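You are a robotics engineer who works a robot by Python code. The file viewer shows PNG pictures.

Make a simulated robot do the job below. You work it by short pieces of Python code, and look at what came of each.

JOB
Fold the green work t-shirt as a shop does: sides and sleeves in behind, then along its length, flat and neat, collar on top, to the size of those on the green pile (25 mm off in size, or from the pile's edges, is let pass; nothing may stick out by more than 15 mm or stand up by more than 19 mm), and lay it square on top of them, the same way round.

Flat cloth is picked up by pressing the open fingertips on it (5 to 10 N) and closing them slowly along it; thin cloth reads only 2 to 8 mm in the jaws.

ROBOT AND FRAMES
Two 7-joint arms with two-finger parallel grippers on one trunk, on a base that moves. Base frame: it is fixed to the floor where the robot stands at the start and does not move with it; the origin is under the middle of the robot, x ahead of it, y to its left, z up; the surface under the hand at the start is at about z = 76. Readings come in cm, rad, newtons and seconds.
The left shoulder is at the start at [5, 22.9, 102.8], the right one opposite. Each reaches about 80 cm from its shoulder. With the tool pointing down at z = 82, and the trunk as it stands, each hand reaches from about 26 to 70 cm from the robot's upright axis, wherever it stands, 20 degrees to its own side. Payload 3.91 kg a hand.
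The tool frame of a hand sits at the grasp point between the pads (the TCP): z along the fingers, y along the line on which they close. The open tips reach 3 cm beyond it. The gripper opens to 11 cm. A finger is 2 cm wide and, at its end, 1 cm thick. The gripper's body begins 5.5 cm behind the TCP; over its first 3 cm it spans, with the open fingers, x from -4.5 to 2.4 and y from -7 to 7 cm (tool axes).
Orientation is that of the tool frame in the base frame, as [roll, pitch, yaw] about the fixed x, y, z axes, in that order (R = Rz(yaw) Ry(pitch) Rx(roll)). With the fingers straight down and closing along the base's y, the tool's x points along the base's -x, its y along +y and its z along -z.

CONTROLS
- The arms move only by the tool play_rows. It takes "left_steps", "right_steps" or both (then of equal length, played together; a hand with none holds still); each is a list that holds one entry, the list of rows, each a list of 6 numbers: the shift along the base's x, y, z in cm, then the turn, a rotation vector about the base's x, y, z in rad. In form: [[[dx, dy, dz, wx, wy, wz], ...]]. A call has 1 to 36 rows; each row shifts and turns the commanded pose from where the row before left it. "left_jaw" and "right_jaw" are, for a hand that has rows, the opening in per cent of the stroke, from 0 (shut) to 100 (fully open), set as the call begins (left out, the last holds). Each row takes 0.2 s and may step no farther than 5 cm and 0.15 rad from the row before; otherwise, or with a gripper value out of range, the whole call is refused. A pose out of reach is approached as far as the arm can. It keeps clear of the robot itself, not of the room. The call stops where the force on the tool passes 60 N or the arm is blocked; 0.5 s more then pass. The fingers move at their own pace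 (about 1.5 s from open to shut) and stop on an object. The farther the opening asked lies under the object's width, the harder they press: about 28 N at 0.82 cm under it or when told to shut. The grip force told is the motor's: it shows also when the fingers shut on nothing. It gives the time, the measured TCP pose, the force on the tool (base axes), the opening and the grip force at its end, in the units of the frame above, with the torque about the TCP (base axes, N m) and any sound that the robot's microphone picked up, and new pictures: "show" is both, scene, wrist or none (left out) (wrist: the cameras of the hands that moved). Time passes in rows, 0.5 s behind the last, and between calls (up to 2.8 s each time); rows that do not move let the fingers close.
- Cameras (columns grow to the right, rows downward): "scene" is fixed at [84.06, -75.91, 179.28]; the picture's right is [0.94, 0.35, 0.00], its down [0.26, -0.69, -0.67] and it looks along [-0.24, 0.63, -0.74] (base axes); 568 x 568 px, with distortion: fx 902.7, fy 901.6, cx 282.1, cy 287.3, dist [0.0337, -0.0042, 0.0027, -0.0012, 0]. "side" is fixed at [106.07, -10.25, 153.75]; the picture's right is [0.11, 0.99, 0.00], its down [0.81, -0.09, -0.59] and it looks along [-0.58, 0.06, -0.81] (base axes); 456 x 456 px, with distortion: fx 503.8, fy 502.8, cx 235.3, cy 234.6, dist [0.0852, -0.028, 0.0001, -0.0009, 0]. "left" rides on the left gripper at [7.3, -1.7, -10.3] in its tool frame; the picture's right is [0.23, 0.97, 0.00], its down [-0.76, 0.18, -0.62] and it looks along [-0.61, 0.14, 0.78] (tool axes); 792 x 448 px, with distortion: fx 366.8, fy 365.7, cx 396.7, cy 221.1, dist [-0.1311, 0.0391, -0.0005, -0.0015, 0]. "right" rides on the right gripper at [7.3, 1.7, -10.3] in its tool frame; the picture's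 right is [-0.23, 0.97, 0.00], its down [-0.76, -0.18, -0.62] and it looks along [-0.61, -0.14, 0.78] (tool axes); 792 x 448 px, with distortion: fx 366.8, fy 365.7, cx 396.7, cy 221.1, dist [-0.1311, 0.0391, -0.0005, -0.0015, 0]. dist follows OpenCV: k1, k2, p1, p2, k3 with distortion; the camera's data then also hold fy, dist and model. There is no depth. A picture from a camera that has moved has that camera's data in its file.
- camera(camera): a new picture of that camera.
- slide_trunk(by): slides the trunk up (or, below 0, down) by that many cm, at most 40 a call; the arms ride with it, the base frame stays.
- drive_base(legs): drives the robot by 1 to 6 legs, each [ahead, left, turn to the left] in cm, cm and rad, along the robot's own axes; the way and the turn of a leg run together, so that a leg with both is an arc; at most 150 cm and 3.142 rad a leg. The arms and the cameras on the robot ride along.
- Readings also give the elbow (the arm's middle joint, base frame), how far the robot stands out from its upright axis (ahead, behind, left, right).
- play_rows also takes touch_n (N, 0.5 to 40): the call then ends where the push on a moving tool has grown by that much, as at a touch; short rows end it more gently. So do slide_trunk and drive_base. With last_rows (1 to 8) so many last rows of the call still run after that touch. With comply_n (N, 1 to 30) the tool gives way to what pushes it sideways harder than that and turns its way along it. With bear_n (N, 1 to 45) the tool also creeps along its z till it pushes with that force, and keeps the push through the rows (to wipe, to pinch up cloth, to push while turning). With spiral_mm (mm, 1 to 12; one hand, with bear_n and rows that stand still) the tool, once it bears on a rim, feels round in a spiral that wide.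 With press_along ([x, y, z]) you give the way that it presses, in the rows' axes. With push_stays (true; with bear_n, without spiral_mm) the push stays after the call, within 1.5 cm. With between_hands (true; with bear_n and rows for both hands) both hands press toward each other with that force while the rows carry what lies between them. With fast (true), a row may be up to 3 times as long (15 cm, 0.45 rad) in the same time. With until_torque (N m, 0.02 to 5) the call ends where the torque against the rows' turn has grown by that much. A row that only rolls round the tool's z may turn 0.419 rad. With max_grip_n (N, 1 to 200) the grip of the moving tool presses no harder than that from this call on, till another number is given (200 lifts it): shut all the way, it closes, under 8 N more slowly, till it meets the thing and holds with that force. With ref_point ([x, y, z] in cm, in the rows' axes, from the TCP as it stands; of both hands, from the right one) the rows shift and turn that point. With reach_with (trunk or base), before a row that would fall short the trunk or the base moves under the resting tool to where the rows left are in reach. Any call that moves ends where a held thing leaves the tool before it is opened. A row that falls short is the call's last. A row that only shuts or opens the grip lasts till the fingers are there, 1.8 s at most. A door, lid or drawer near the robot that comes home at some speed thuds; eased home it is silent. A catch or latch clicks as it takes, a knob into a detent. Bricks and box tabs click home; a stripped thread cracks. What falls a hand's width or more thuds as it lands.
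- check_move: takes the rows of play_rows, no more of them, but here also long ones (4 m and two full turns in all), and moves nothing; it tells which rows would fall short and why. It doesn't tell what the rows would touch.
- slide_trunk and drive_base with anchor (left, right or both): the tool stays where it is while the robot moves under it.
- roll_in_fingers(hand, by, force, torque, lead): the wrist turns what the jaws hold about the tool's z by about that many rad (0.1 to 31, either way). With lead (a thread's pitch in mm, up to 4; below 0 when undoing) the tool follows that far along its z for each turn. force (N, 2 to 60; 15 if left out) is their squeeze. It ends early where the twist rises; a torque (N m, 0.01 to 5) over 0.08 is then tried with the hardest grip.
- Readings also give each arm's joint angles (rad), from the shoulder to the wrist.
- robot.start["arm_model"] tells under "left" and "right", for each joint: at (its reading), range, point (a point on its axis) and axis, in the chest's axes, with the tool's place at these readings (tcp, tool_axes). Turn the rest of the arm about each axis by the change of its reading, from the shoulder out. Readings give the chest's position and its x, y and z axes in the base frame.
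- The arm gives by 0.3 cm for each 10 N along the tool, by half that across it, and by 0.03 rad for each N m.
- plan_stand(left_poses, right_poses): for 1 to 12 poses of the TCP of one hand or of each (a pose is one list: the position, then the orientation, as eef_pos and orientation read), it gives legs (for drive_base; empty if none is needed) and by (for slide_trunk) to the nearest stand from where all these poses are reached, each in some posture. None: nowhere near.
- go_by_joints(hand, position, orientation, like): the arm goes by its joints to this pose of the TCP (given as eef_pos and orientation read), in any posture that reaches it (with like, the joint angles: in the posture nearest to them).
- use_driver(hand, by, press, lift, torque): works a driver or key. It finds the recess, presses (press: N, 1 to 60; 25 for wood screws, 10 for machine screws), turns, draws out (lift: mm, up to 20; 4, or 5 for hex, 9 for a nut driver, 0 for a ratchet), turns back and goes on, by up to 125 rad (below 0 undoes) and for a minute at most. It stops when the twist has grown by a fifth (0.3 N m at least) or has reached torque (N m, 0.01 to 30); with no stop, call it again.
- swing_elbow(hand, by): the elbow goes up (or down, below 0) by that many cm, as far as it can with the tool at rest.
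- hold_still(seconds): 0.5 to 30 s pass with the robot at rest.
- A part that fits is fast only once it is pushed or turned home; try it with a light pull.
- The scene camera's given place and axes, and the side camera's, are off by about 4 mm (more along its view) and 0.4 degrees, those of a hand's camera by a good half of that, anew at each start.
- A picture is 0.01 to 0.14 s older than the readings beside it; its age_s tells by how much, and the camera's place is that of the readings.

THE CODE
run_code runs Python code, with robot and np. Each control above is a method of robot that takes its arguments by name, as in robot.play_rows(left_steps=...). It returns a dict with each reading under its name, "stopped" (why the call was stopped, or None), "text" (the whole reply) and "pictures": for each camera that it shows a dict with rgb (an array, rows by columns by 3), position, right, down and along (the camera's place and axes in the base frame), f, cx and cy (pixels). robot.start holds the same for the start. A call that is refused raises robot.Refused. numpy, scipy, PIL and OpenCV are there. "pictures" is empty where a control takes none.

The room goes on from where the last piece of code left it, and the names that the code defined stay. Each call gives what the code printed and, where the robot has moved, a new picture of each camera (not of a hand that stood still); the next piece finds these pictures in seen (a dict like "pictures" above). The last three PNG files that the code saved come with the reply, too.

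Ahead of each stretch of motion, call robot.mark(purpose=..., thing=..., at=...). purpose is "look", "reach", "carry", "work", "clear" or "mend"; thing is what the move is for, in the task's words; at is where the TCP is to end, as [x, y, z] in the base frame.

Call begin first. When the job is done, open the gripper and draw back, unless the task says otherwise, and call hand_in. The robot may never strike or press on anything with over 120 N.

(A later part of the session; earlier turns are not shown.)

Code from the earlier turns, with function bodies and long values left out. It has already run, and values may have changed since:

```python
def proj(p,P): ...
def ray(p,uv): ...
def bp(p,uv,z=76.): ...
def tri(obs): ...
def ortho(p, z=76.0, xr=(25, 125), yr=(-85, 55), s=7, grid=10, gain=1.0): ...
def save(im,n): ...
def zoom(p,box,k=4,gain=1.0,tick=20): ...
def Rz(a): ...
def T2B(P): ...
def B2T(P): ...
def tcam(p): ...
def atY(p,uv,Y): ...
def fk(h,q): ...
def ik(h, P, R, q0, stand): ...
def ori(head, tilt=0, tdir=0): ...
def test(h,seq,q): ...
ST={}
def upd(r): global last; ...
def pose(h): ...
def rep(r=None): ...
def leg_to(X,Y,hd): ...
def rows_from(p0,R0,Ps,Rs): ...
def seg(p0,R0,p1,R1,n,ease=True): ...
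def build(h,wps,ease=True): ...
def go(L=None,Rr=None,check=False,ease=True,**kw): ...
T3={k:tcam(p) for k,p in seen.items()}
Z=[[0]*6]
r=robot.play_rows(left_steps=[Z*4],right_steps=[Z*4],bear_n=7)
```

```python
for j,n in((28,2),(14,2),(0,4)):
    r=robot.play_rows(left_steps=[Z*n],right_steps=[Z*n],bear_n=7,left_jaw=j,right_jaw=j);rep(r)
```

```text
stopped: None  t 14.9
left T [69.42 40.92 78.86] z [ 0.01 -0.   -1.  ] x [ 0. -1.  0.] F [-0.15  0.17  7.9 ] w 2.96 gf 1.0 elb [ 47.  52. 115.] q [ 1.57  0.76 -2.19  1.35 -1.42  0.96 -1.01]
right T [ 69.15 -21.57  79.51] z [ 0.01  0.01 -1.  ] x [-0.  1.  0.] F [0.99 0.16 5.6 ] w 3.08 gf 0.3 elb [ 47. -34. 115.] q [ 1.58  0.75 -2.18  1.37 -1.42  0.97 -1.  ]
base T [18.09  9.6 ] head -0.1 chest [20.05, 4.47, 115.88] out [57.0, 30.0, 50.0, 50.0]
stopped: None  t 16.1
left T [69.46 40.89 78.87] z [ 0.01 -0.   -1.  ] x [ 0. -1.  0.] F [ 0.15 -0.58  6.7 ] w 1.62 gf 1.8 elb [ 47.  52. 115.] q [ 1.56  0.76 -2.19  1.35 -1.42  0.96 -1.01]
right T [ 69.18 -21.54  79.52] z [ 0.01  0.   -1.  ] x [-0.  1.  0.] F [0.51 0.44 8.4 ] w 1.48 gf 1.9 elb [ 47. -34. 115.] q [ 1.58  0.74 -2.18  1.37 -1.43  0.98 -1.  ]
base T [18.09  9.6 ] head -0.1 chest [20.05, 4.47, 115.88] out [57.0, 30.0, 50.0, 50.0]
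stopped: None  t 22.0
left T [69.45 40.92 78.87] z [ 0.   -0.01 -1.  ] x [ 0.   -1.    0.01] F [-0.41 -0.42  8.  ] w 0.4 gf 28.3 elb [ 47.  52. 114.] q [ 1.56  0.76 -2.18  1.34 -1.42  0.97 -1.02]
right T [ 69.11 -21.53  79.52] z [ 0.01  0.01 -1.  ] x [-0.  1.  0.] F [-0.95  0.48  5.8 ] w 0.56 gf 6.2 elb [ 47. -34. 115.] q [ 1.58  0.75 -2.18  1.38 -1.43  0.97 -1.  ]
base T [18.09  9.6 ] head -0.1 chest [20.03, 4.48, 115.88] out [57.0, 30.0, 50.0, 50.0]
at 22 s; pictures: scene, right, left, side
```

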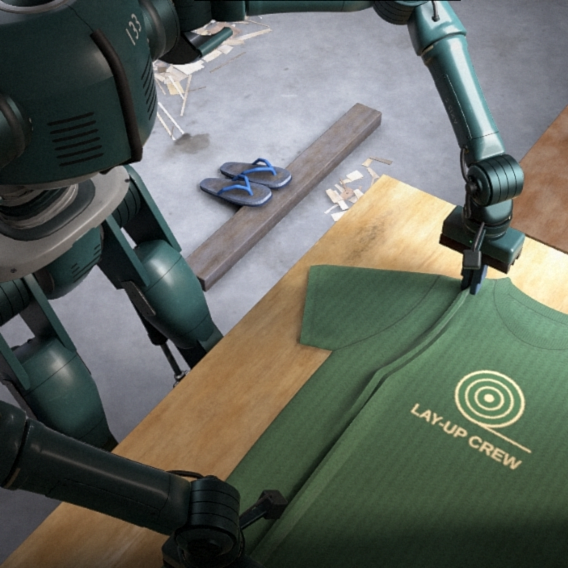

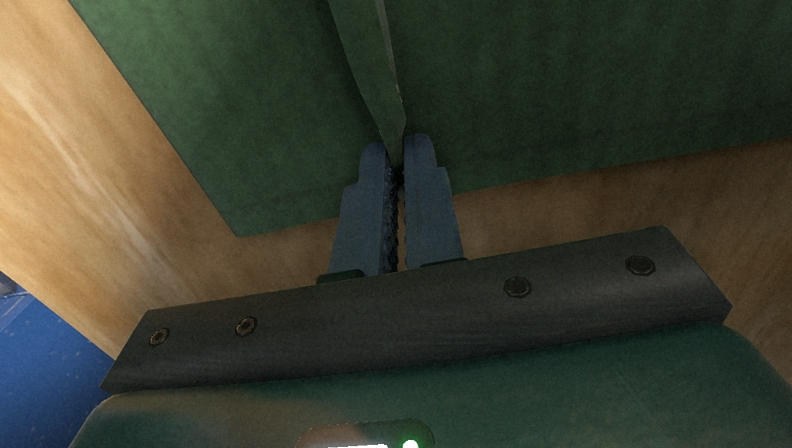

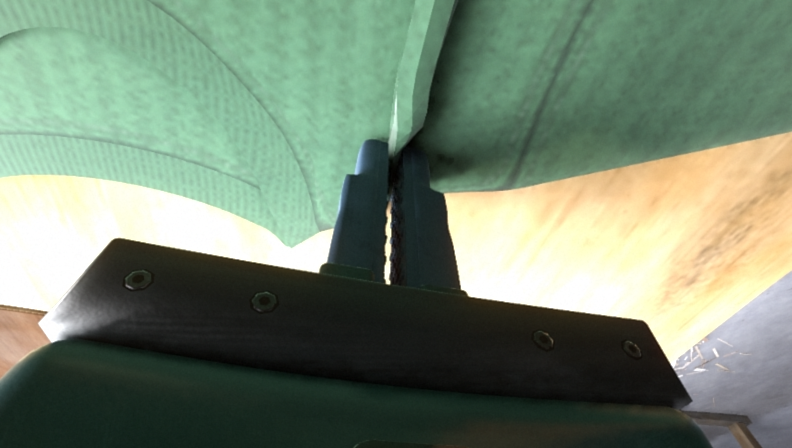

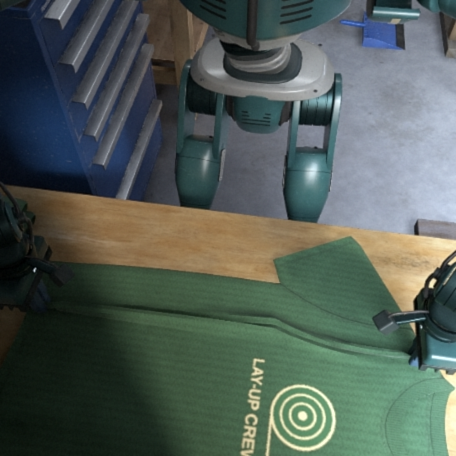

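```python
rep(robot.hold_still(seconds=0.5))
robot.mark(purpose='work',thing='green work t-shirt',at=T2B([56,41,131]).tolist())
if ST['right_gripper_force']>20:
    go([((68.5,41.1,90),ori(-90),7)],[((68.3,-21.7,90.6),ori(90),7)])
```

```text
stopped: None  t 22.5
left T [69.45 40.92 78.87] z [ 0.   -0.01 -1.  ] x [ 0.   -1.    0.01] F [-0.45 -0.64  7.2 ] w 0.4 gf 27.8 elb [ 47.  52. 114.] q [ 1.56  0.76 -2.18  1.34 -1.42  0.97 -1.02]
right T [ 69.11 -21.53  79.52] z [ 0.01  0.01 -1.  ] x [-0.  1.  0.] F [-1.29  0.59  6.3 ] w 0.56 gf 5.0 elb [ 47. -34. 115.] q [ 1.58  0.75 -2.18  1.38 -1.43  0.97 -1.  ]
base T [18.09  9.6 ] head -0.1 chest [20.03, 4.48, 115.88] out [57.0, 30.0, 50.0, 50.0]
at 23 s; pictures: scene, side
```

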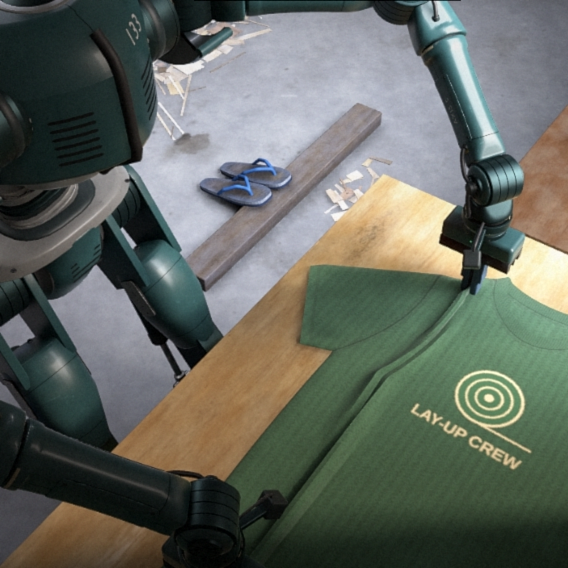

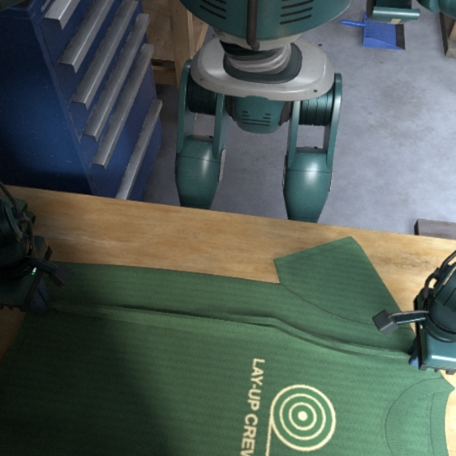

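```python
r=robot.play_rows(right_steps=[[[0,0,0.1,0,0,0]]+Z*2],right_jaw=0);rep(r);print(r['text'][-700:])
```

```text
stopped: None  t 23.2
left T [69.46 40.92 78.87] z [ 0.   -0.01 -1.  ] x [ 0.   -1.    0.01] F [-0.14 -0.24  7.3 ] w 0.4 gf 27.9 elb [ 47.  52. 114.] q [ 1.56  0.76 -2.18  1.34 -1.42  0.97 -1.02]
right T [ 69.11 -21.54  79.53] z [ 0.01  0.01 -1.  ] x [-0.  1.  0.] F [-0.88  1.01  4.6 ] w 0.52 gf 5.4 elb [ 47. -34. 115.] q [ 1.58  0.75 -2.18  1.38 -1.43  0.97 -1.  ]
base T [18.09  9.6 ] head -0.1 chest [20.05, 4.46, 115.88] out [57.0, 30.0, 50.0, 50.0]
-1.025]
left_elbow: [58.82, 38.69, 114.49]
right_eef_pos: [61.45, -38.27, 79.53]
right_orientation: [3.134, -0.005, 1.316]
right_force: [-0.6, 1.2, 4.6]
right_mean force: [-0.59, 1.21, 4.6]
right_wrist_torque: [0.0, 0.05, -0.02]
right_grip_width: 0.52
right_gripper_force: 5.4
right_joint angles: [1.578, 0.752, -2.178, 1.375, -1.431, 0.974, -0.997]
right_elbow: [36.9, -44.41, 114.9]
right joints allow a turn about the tool's z of: [4.014, -1.92]
trunk travel left (down, up): [-37.9, 12.4]
robot x, y, heading: [19.93, 4.73, -0.257]
stands out: [57.0, 30.0, 50.0, 50.0]
chest position: [20.05, 4.46, 115.88]
chest axes: [[0.9665, -0.2568, 0.0011], [0.2568, 0.9665, 0.0002], [-0.0011, 0.0001, 1.0]]
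at 23 s; pictures: scene, side
```

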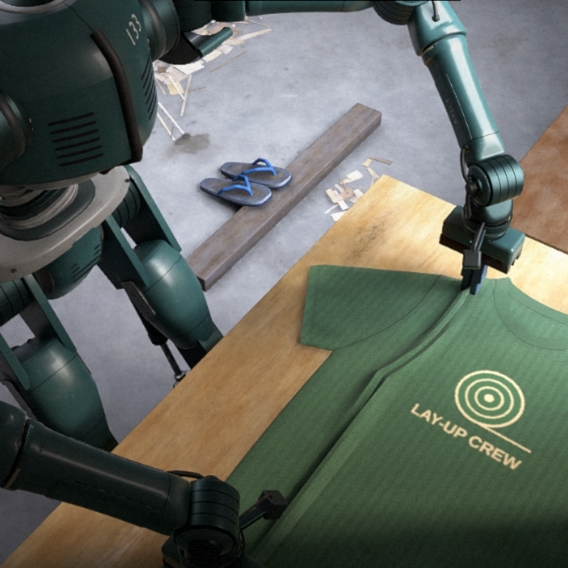

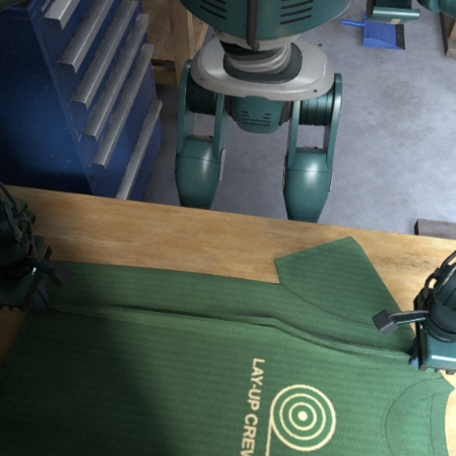

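```python
r=go([((69.4,41.0,80.4),ori(-90),5)],[((69.15,-21.6,81.0),ori(90),5)],ease=False,left_jaw=0,right_jaw=0,max_grip_n=200)
```

```text
stopped: None  t 24.5
left T [69.27 41.02 80.07] z [-0. -0. -1.] x [ 0. -1.  0.] F [ 0.22 -0.46 -0.1 ] w 0.4 gf 27.5 elb [ 47.  53. 115.] q [ 1.59  0.78 -2.18  1.38 -1.42  0.99 -1.01]
right T [ 69.2  -21.59  80.8 ] z [-0.01 -0.   -1.  ] x [-0.01  1.   -0.  ] F [0.24 0.68 0.1 ] w 0.5 gf 3.8 elb [ 47. -34. 116.] q [ 1.61  0.76 -2.17  1.39 -1.42  1.01 -1.  ]
base T [18.09  9.6 ] head -0.1 chest [20.13, 4.47, 115.88] out [57.0, 30.0, 51.0, 50.0]
at 25 s; pictures: scene, right, left, side
```

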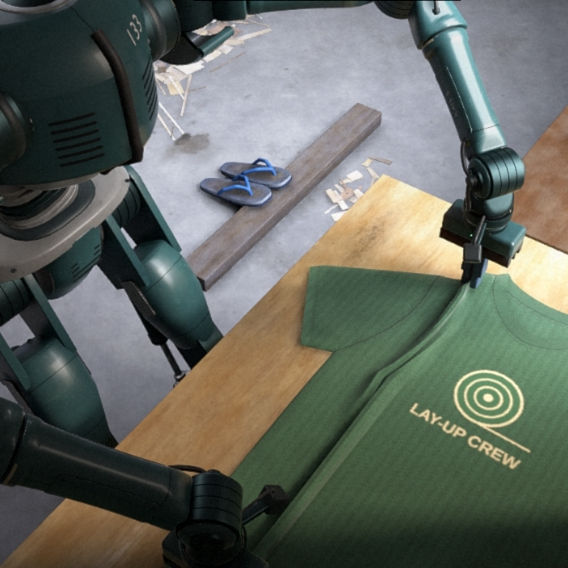

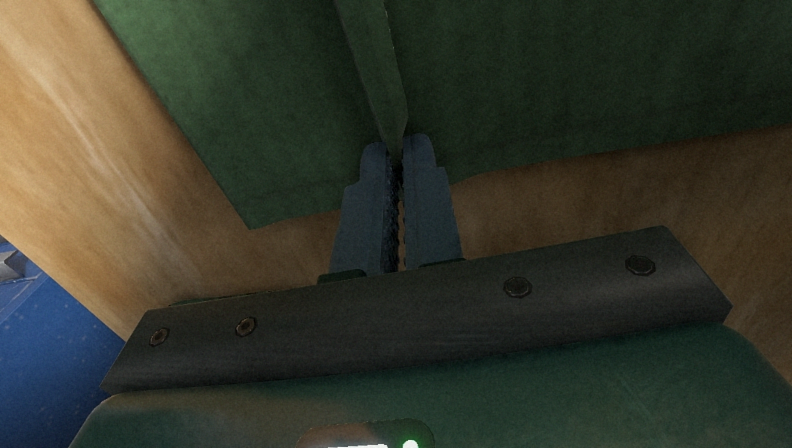

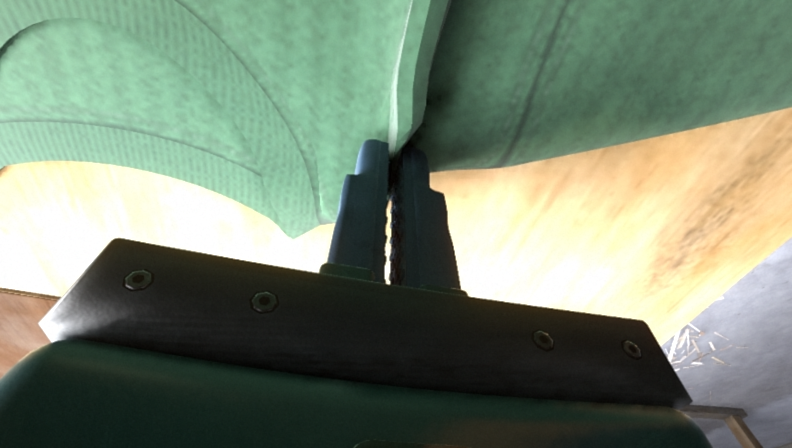

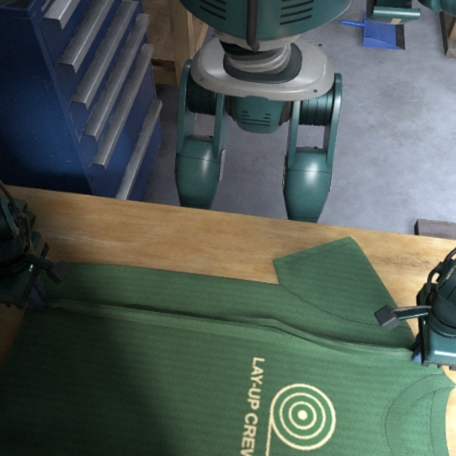

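```python
robot.mark(purpose='mend',thing='green work t-shirt',at=T2B([69.15,-21.6,79.5]).tolist())
r=go(None,[((69.15,-21.6,79.45),ori(90),3)],ease=False)
r=robot.play_rows(right_steps=[Z*1],right_jaw=9);rep(r)
r=robot.play_rows(right_steps=[Z*3],right_jaw=0);rep(r)
```

```text
stopped: None  t 25.7
left T [69.26 41.03 80.05] z [-0. -0. -1.] x [ 0. -1.  0.] F [ 0.13 -0.48  0.  ] w 0.4 gf 28.0 elb [ 47.  53. 115.] q [ 1.59  0.78 -2.18  1.38 -1.42  0.99 -1.01]
right T [ 69.16 -21.65  79.55] z [ 0.  0. -1.] x [0. 1. 0.] F [-0.71  0.33  4.  ] w 0.5 gf 4.2 elb [ 47. -34. 115.] q [ 1.57  0.75 -2.17  1.37 -1.43  0.98 -1.  ]
base T [18.09  9.6 ] head -0.1 chest [20.11, 4.48, 115.89] out [57.0, 30.0, 51.0, 50.0]
stopped: None  t 26.5
left T [69.25 41.03 80.05] z [-0. -0. -1.] x [ 0. -1.  0.] F [ 0.29 -0.34 -0.1 ] w 0.4 gf 27.8 elb [ 47.  53. 115.] q [ 1.59  0.78 -2.18  1.38 -1.42  0.99 -1.01]
right T [ 69.12 -21.65  79.54] z [ 0.01  0.   -1.  ] x [0. 1. 0.] F [-0.03  0.1   4.3 ] w 0.98 gf 0.1 elb [ 47. -34. 115.] q [ 1.58  0.76 -2.17  1.38 -1.44  0.98 -1.  ]
base T [18.09  9.6 ] head -0.1 chest [20.11, 4.49, 115.88] out [56.0, 30.0, 51.0, 50.0]
stopped: None  t 28.1
left T [69.25 41.04 80.04] z [-0. -0. -1.] x [ 0. -1.  0.] F [ 0.37 -0.21  0.  ] w 0.4 gf 28.4 elb [ 47.  53. 115.] q [ 1.59  0.78 -2.18  1.38 -1.42  0.99 -1.01]
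right T [ 69.13 -21.62  79.54] z [-0.  0. -1.] x [ 0.  1. -0.] F [0.53 0.34 4.4 ] w 0.38 gf 27.7 elb [ 47. -34. 115.] q [ 1.58  0.75 -2.17  1.37 -1.43  0.99 -1.  ]
base T [18.09  9.6 ] head -0.1 chest [20.11, 4.49, 115.88] out [57.0, 30.0, 51.0, 50.0]
at 28 s; pictures: scene, right, side
```

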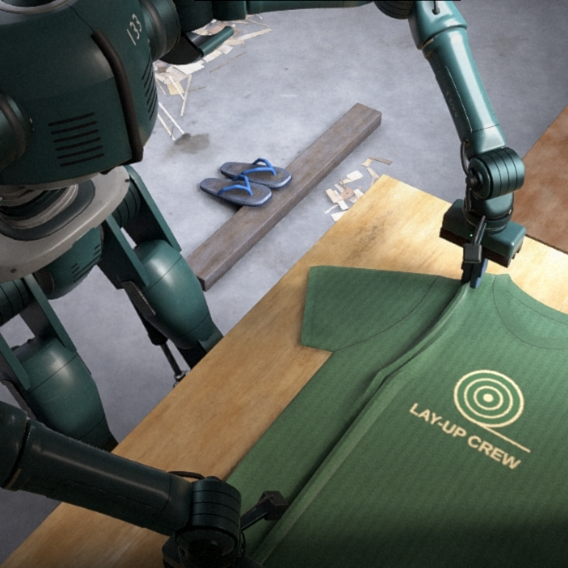

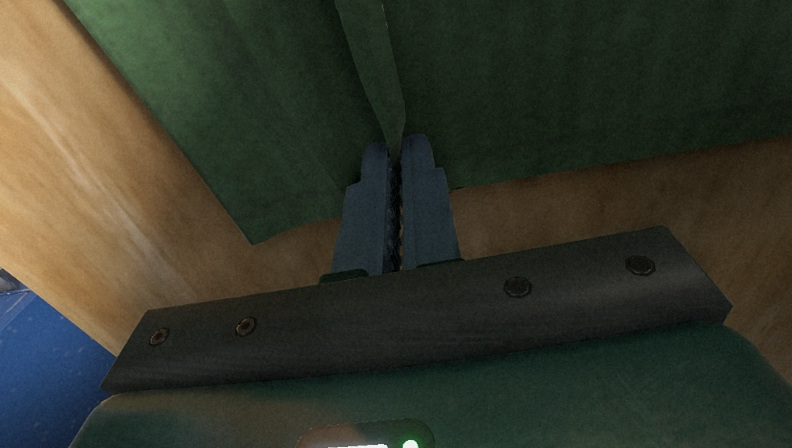

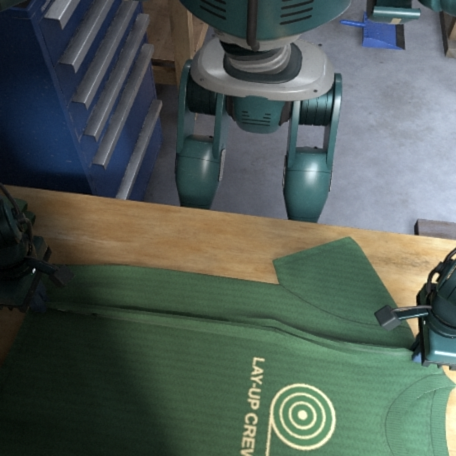

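```python
robot.mark(purpose='work',thing='green work t-shirt',at=T2B([56,41,131]).tolist())
r=go([((64,41.2,104),ori(-90,8),14)],[((63.8,-21.8,104.6),ori(90,8),14)])
```

```text
stopped: None  t 31.4
left T [ 64.06  41.2  103.99] z [ 0.13  0.01 -0.99] x [-0.01 -1.   -0.01] F [ 0.23 -1.28 -0.1 ] w 0.4 gf 28.0 elb [ 38.  59. 123.] q [ 2.08  1.11 -1.98  1.86 -1.44  1.46 -0.86]
right T [ 63.83 -21.82 104.39] z [ 0.14  0.01 -0.99] x [-0.  1.  0.] F [ 0.08  1.26 -0.4 ] w 0.38 gf 28.4 elb [ 37. -40. 124.] q [ 2.17  1.07 -2.08  1.87 -1.39  1.41 -0.85]
base T [18.09  9.6 ] head -0.1 chest [20.17, 4.43, 115.96] out [50.0, 30.0, 57.0, 56.0]
at 32 s; pictures: scene, right, left, side
```

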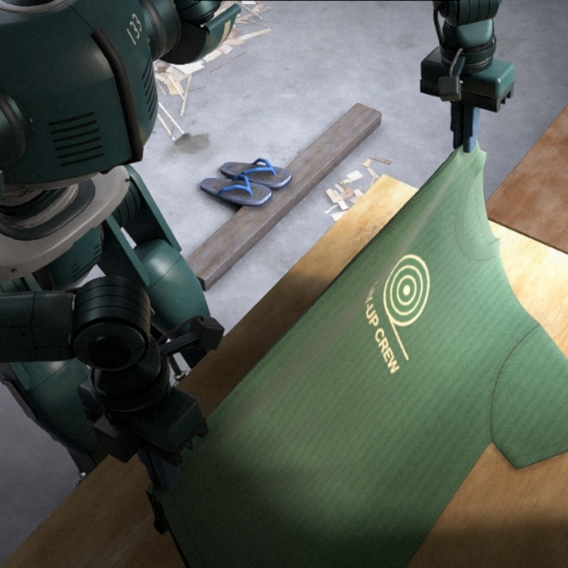

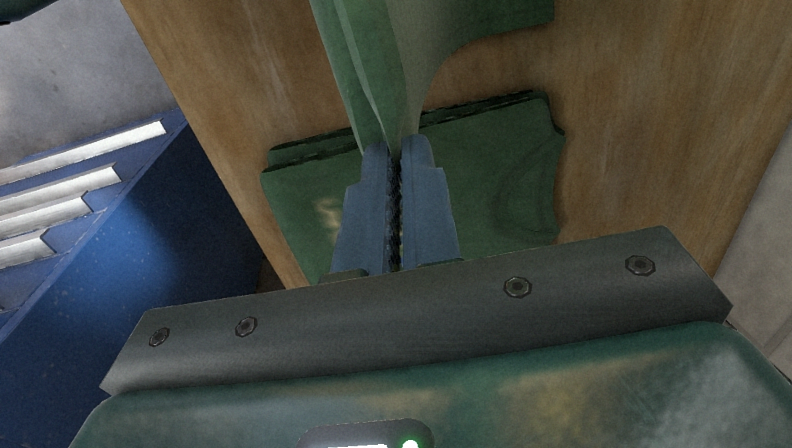

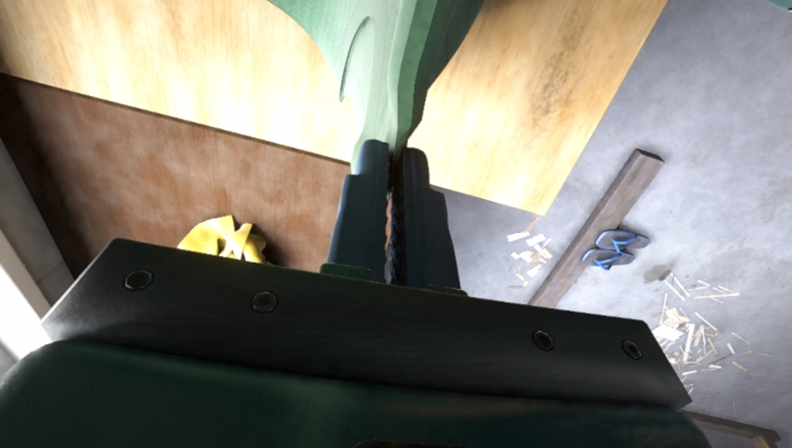

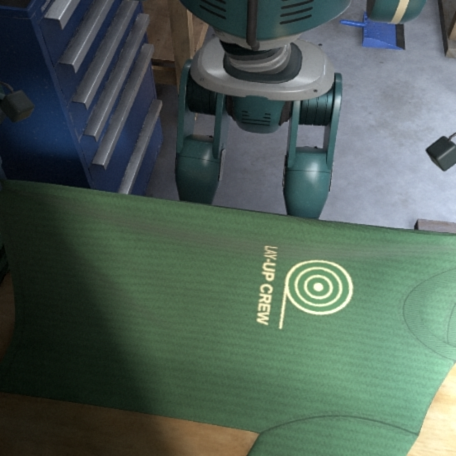

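```python
T4={k:tcam(p) for k,p in seen.items()}
print('logo',tri([(T4['scene'],(407,289)),(T4['side'],(318,287))]))
L=[((52.5,41.45,130.5),ori(-90,28),16)];Rr=[((52.3,-22.05,131.1),ori(90,28),16)]
c=go(L,Rr,check=True)
if 'every row is in reach' in c['text']: r=go(L,Rr)
```

```text
logo (array([67.27, 23.37, 90.34]), [array([0.4, 0.6]), array([ 0.3, -0.6])])
every row is in reach
stopped: None  t 35.7
left T [ 52.39  41.43 130.48] z [ 0.47 -0.   -0.88] x [-0. -1.  0.] F [-0.13 -1.89 -0.1 ] w 0.4 gf 27.1 elb [ 30.  60. 128.] q [ 2.63  1.18 -1.63  1.92 -1.2   1.92 -0.77]
right T [ 52.22 -21.99 131.18] z [ 0.47  0.   -0.88] x [0. 1. 0.] F [ 0.14  1.07 -0.5 ] w 0.36 gf 28.3 elb [ 29. -41. 129.] q [ 2.73  1.14 -1.75  1.9  -1.16  1.89 -0.77]
base T [18.09  9.6 ] head -0.1 chest [20.11, 4.48, 115.84] out [37.0, 30.0, 57.0, 57.0]
at 36 s; pictures: scene, right, left, side
```

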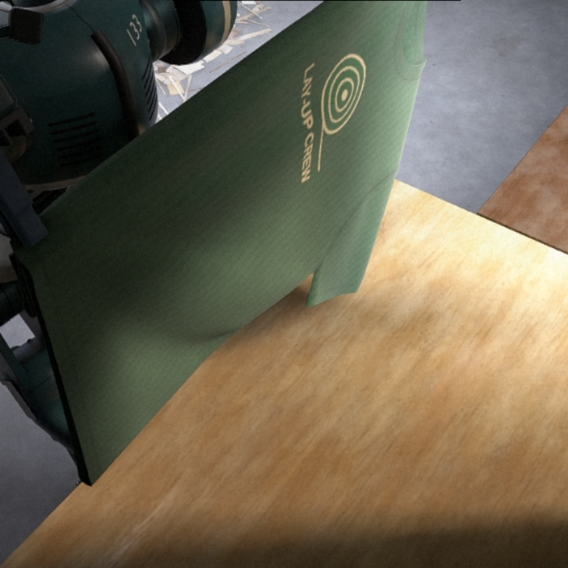

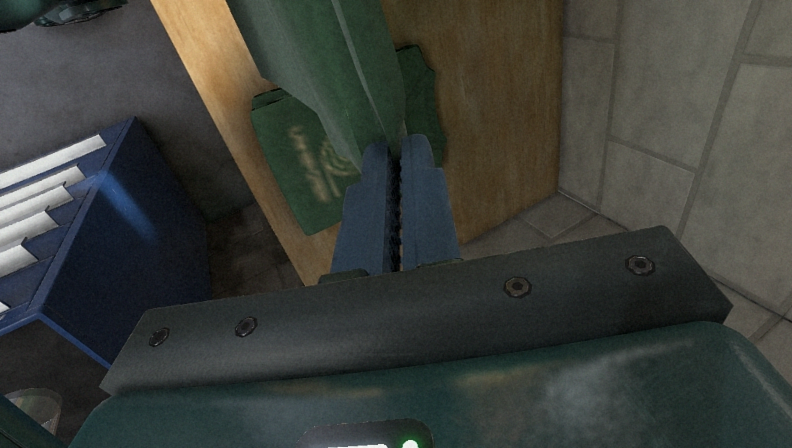

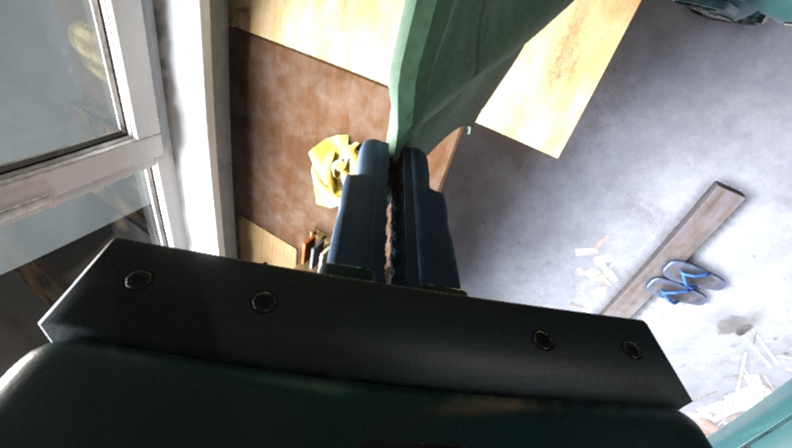

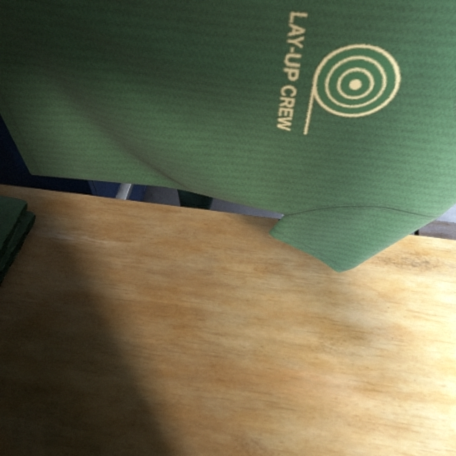

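```python
T5={k:tcam(p) for k,p in seen.items()}
for nm,a,b in(('logo',(344,95),(355,83)),('tip',(356,292),(340,270)),('slv2',(308,305),(271,232)),('hem',(90,485),(31,173)),('pit',(314,272),(284,214))):
    print(nm,tri([(T5['scene'],a),(T5['side'],b)]))
save(zoom(T5['scene'],(150,130,450,400),3.5,1.2),'a.png')
save(zoom(T5['side'],(0,100,456,300),3,1.4),'b.png')
```

```text
logo (array([ 55.64,  23.4 , 116.75]), [array([-0. , -0.3]), array([-0.1,  0.2])])
tip (array([56.97, 28.02, 79.26]), [array([-0.4, -0.8]), array([-0.3,  0.7])])
slv2 (array([56.6 , 15.57, 87.54]), [array([-0.2, -0.5]), array([-0.2,  0.4])])
hem (array([ 54.82, -23.47,  93.42]), [array([-0.3, -0.5]), array([-0.2,  0.4])])
pit (array([56.29, 17.3 , 92.29]), [array([-0. , -0.1]), array([-0. ,  0.1])])
at 36 s; pictures: a.png, b.png
```

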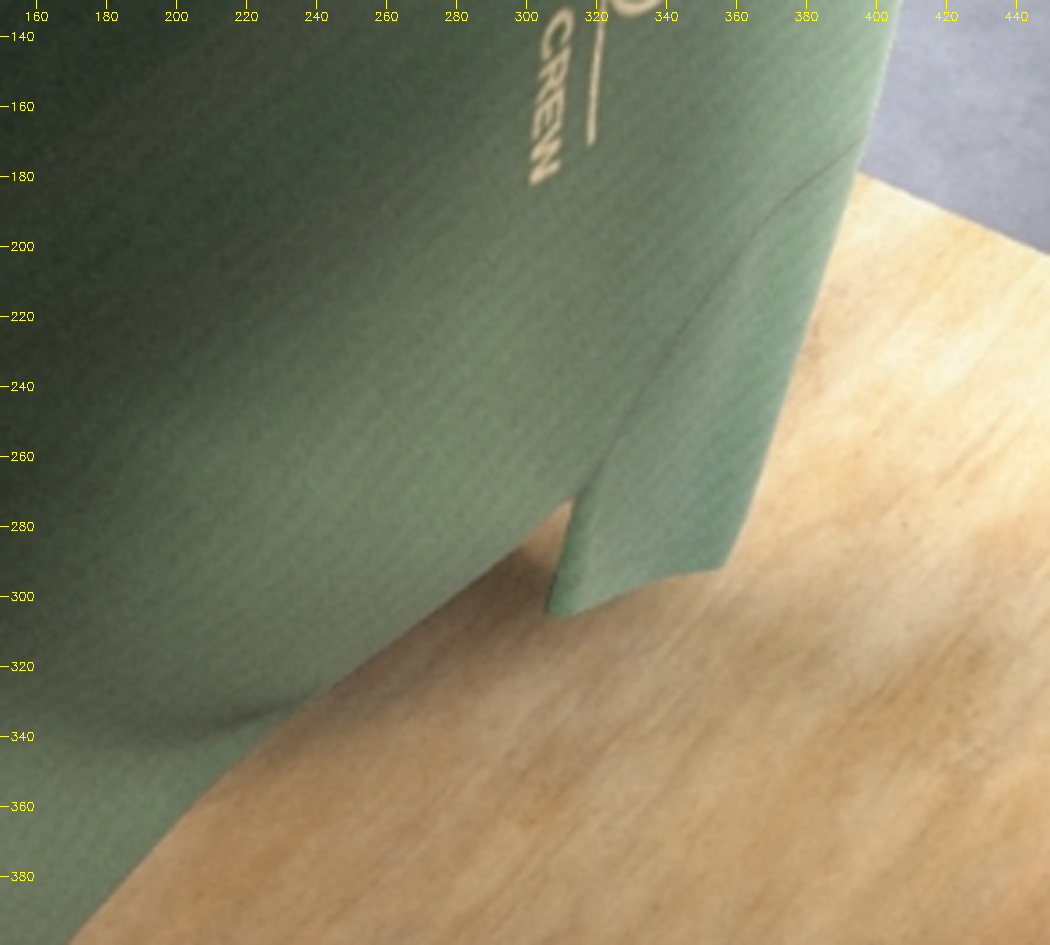

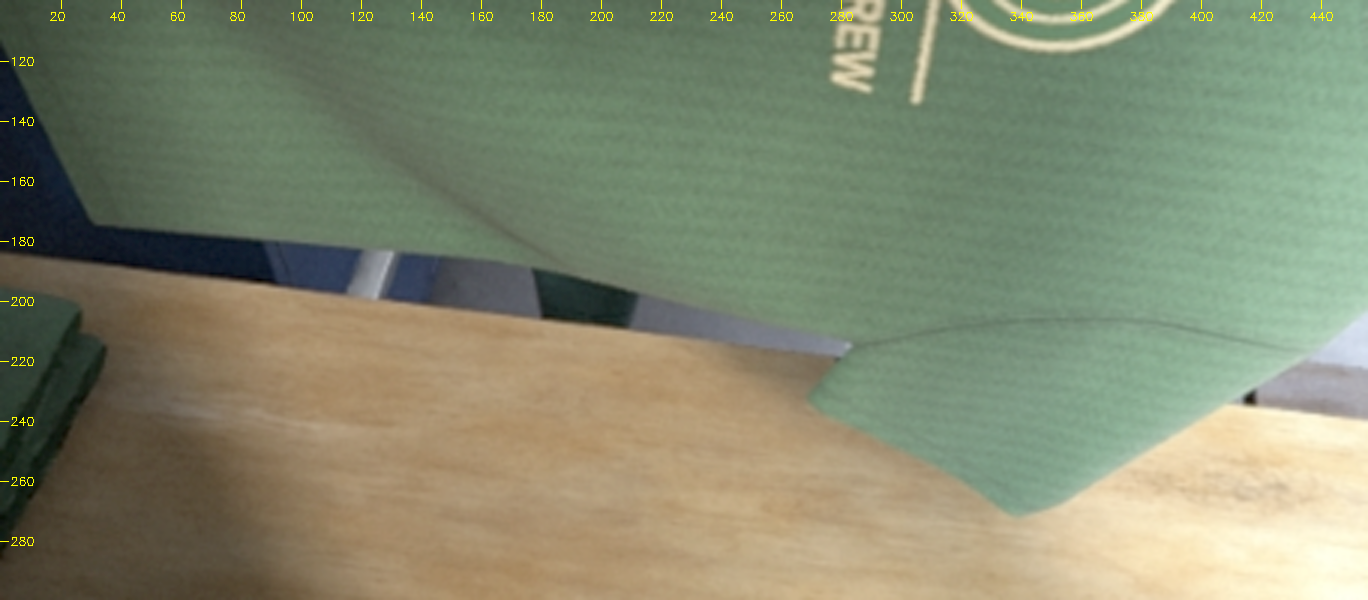

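```python
YL,YR=41.5,-22.1
def both(wps,dzr=0.2,dxr=-0.2,**kw):
    L=[((X,YL,z),ori(-90,t),n) for X,z,t,n in wps];Rr=[((X+dxr,YR,z+dzr),ori(90,t),n) for X,z,t,n in wps]
    return go(L,Rr,**kw)
w=[(48.5,129.6,34,5),(49.5,128.8,34,2),(54,127,31,4),(59,123.5,28,4),(63,119.8,26,4)]
robot.mark(purpose='work',thing='green work t-shirt',at=T2B([79,41.5,105]).tolist())
c=both(w,check=True)
if 'every row is in reach' in c['text']: r=both(w)
```

```text
every row is in reach
stopped: None  t 41.2
left T [ 63.09  41.57 119.73] z [ 0.44  0.   -0.9 ] x [ 0. -1.  0.] F [-0.13 -1.89  0.1 ] w 0.4 gf 27.8 elb [ 34.  60. 126.] q [ 2.38  1.16 -1.83  1.9  -1.43  1.59 -0.84]
right T [ 62.82 -22.07 119.95] z [ 0.44 -0.   -0.9 ] x [ 0.  1. -0.] F [-0.23  1.28 -0.6 ] w 0.36 gf 27.8 elb [ 34. -41. 126.] q [ 2.34  1.14 -1.79  1.91 -1.43  1.59 -0.82]
base T [18.09  9.6 ] head -0.1 chest [20.12, 4.48, 115.82] out [47.0, 30.0, 57.0, 57.0]
at 42 s; pictures: scene, right, left, side
```

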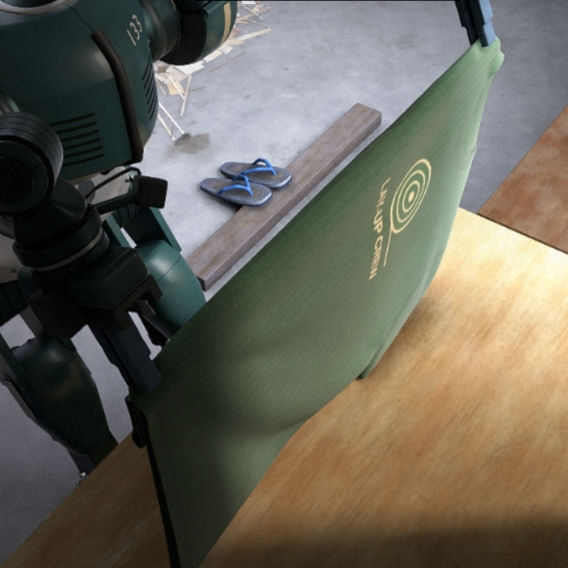

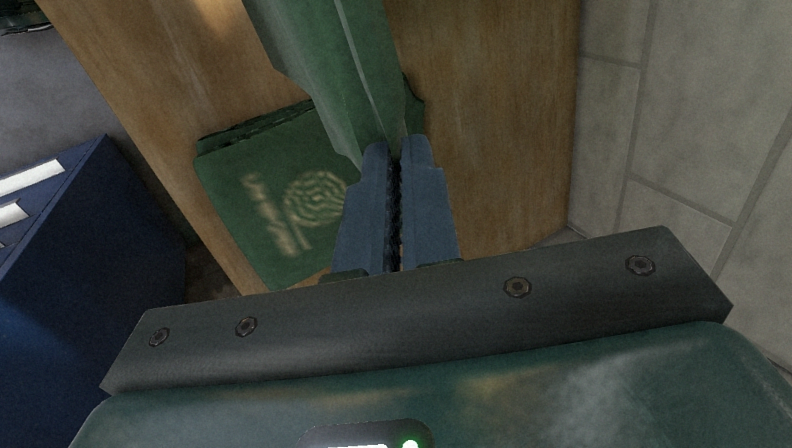

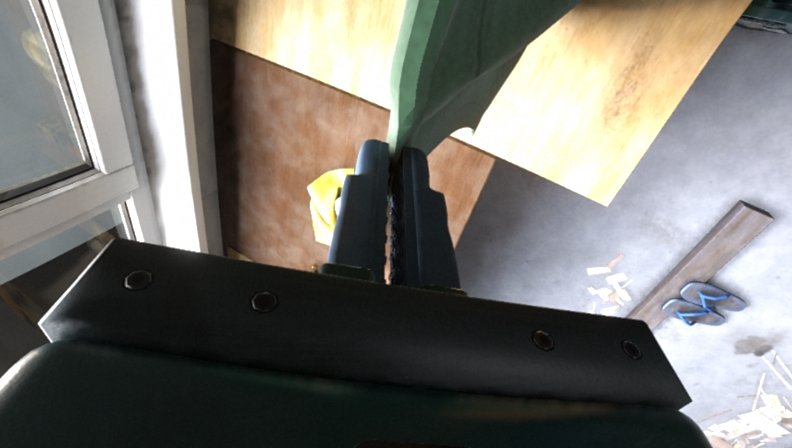

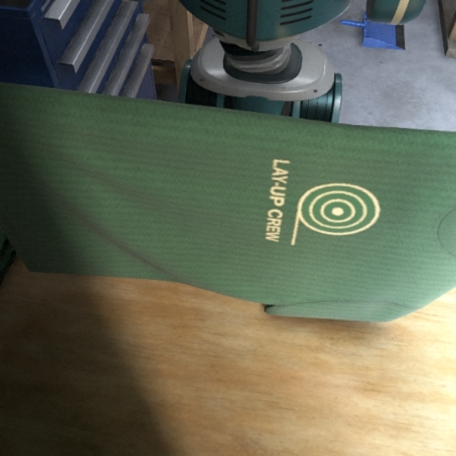

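```python
w=[(67,115.4,25,4),(72,113,25,4),(75.5,109.5,25,4)]
r=both(w,dzr=0.1)
T6={k:tcam(p) for k,p in robot.camera(camera='side')['pictures'].items()}
```

```text
stopped: None  t 45.4
left T [ 75.5   41.44 109.49] z [ 0.42  0.   -0.91] x [-0. -1. -0.] F [ 0.19 -1.91  0.  ] w 0.4 gf 28.0 elb [ 41.  56. 124.] q [ 2.06  0.94 -1.93  1.55 -1.53  1.27 -0.97]
right T [ 75.27 -22.15 109.59] z [ 0.42 -0.   -0.91] x [-0.  1. -0.] F [-0.3   1.16 -0.6 ] w 0.36 gf 28.1 elb [ 41. -37. 124.] q [ 2.04  0.92 -1.9   1.56 -1.54  1.28 -0.95]
base T [18.09  9.6 ] head -0.1 chest [20.13, 4.46, 115.79] out [60.0, 30.0, 54.0, 53.0]
at 46 s; pictures: scene, right, left, side
```

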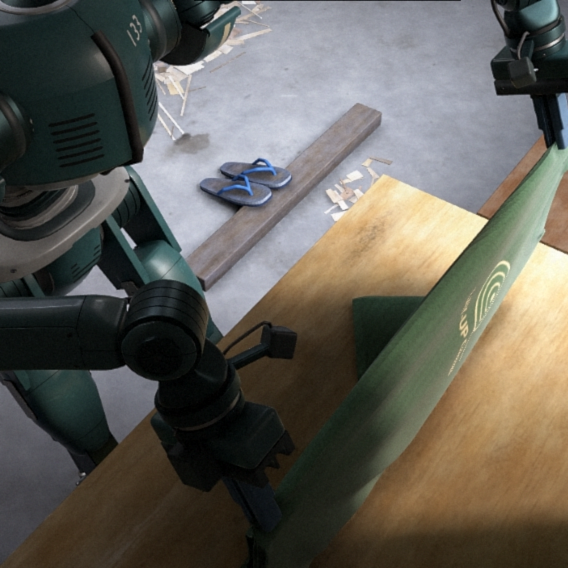

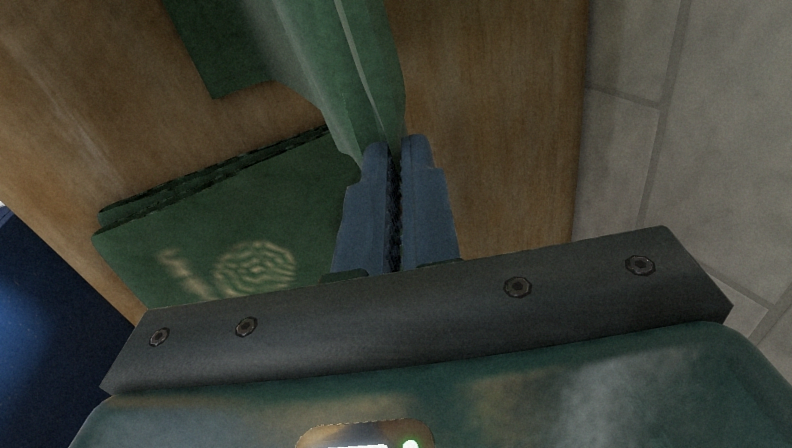

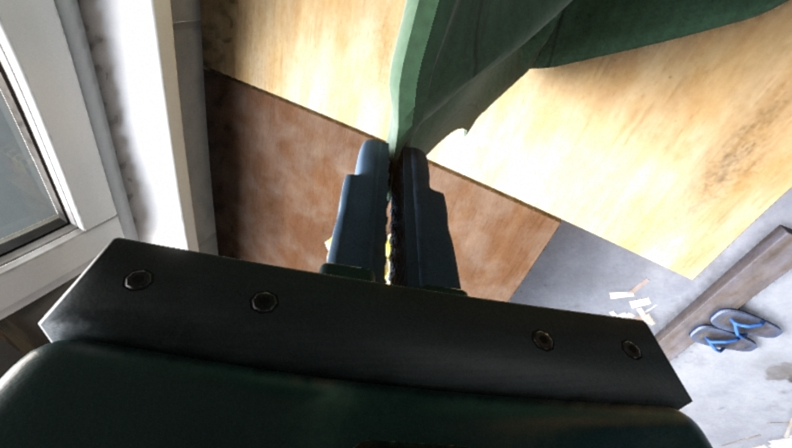

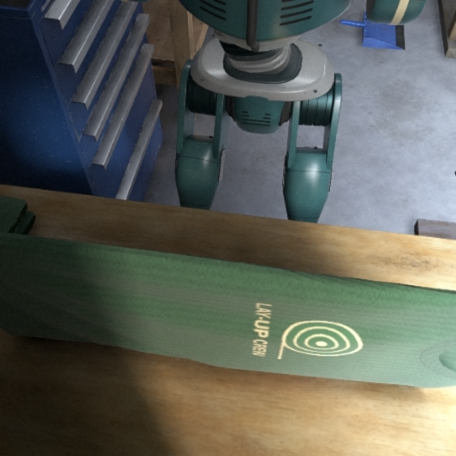

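```python
T6={k:tcam(p) for k,p in seen.items()}
print('hem corner',bp(T6['right'],[(214,99),(160,2),(272,82)],76.5))
print('sleeve tip',bp(T6['scene'],[(352,298),(358,378),(424,296)],76.3))
print('left view',bp(T6['left'],[(790,3),(535,68),(650,50)],76.0))
print('logo',tri([(T6['scene'],(492,297)),(T6['side'],(322,344))]))
save(np.hstack([ortho(T6['left'],z=76,xr=(45,90),yr=(20,55),s=14,grid=5,gain=1.5),ortho(T6['right'],z=76.5,xr=(45,90),yr=(-35,-5),s=14,grid=5,gain=1.8)]),'a.png')
save(zoom(T6['scene'],(240,200,568,568),3,1.6),'b.png')
save(zoom(T6['side'],(0,200,456,420),3,1.6),'c.png')
```

```text
hem corner [[ 68.35 -23.23  76.5 ]
 [ 68.01 -13.3   76.5 ]
 [ 74.73 -23.78  76.5 ]]
sleeve tip [[55.99 28.9  76.3 ]
 [64.81 16.55 76.3 ]
 [64.75 35.64 76.3 ]]
left view [[56.6  29.15 76.  ]
 [74.01 41.07 76.  ]
 [64.37 35.56 76.  ]]
logo (array([78.54, 23.63, 95.86]), [array([0.3, 0.4]), array([ 0.2, -0.5])])
at 46 s; pictures: a.png, b.png, c.png
```

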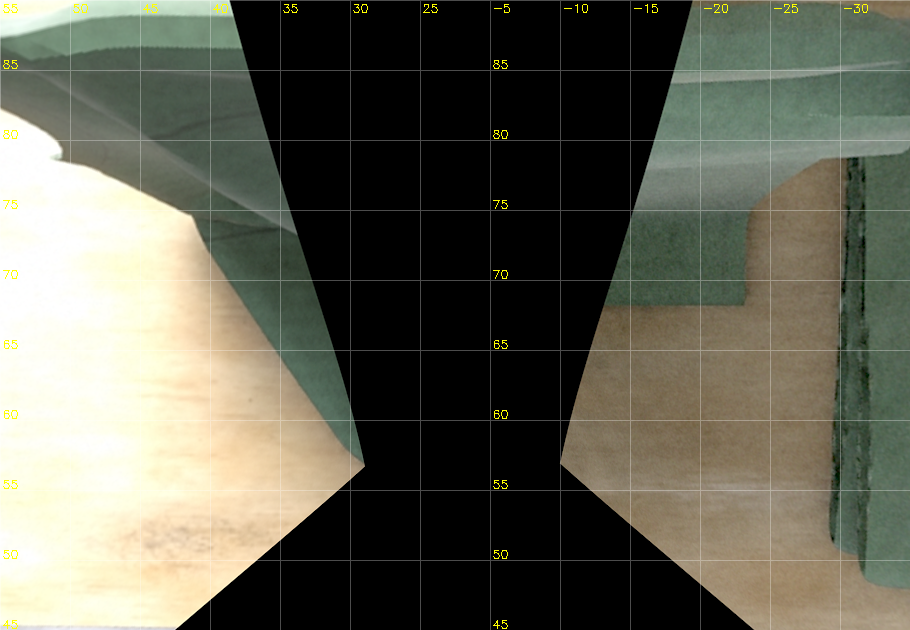

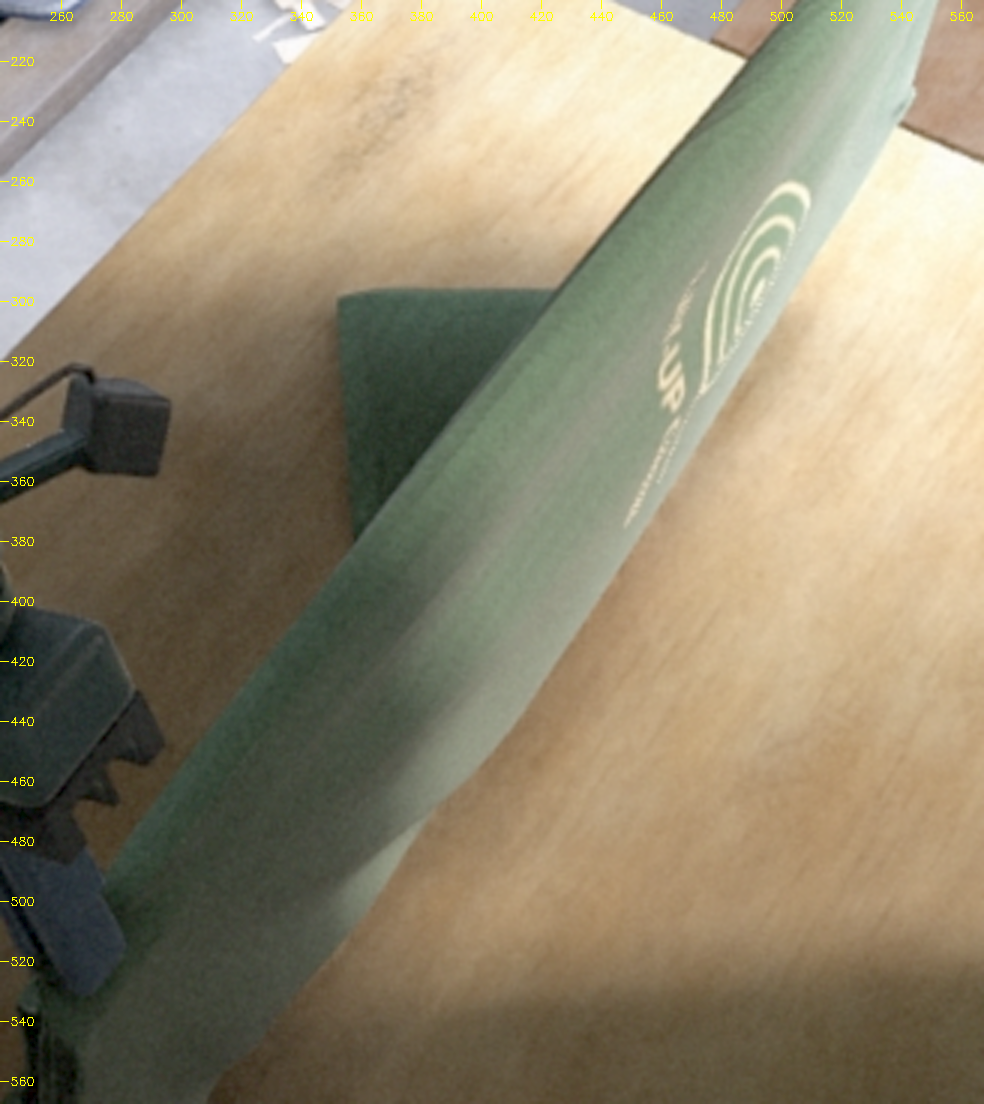

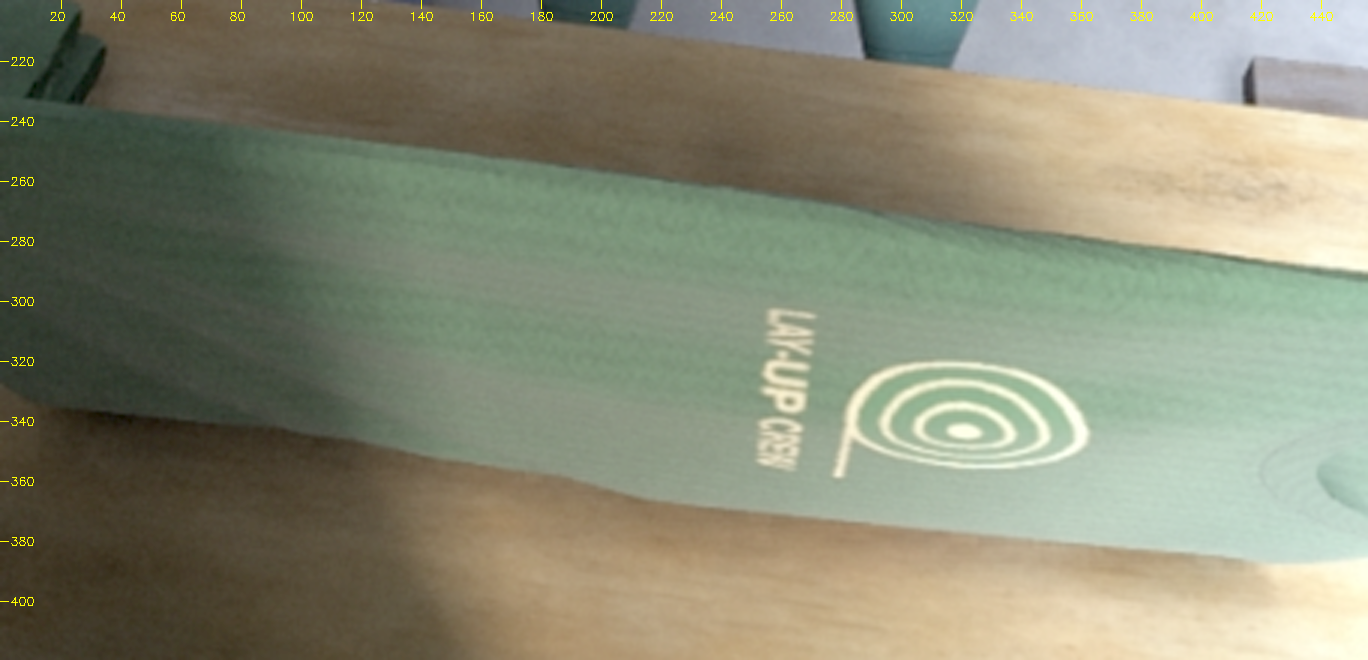

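```python
robot.mark(purpose='work',thing='green work t-shirt',at=T2B([52.8,41.5,80.1]).tolist())
w=[(80.5,104.2,25,6),(80.6,103.2,25,2),(76.1,100.0,26,5),(71,94.8,28,5),(65.8,89.5,30,5)]
c=both(w,dzr=0.3,dxr=-0.7,check=True)
if 'every row is in reach' in c['text']: r=both(w,dzr=0.3,dxr=-0.7)
```

```text
every row is in reach
stopped: None  t 51.9
left T [65.74 41.53 89.6 ] z [ 0.5  -0.   -0.87] x [-0. -1.  0.] F [ 0.19 -2.33  0.5 ] w 0.4 gf 28.0 elb [ 36.  61. 117.] q [ 1.77  1.22 -2.14  2.04 -2.17  0.89 -0.49]
right T [ 65.05 -22.09  89.8 ] z [ 0.5   0.   -0.87] x [-0.  1.  0.] F [ 0.01  1.14 -0.2 ] w 0.36 gf 27.9 elb [ 36. -42. 117.] q [ 1.74  1.21 -2.1   2.06 -2.19  0.92 -0.48]
base T [18.09  9.6 ] head -0.1 chest [20.13, 4.47, 115.84] out [50.0, 30.0, 58.0, 58.0]
at 52 s; pictures: scene, right, left, side
```

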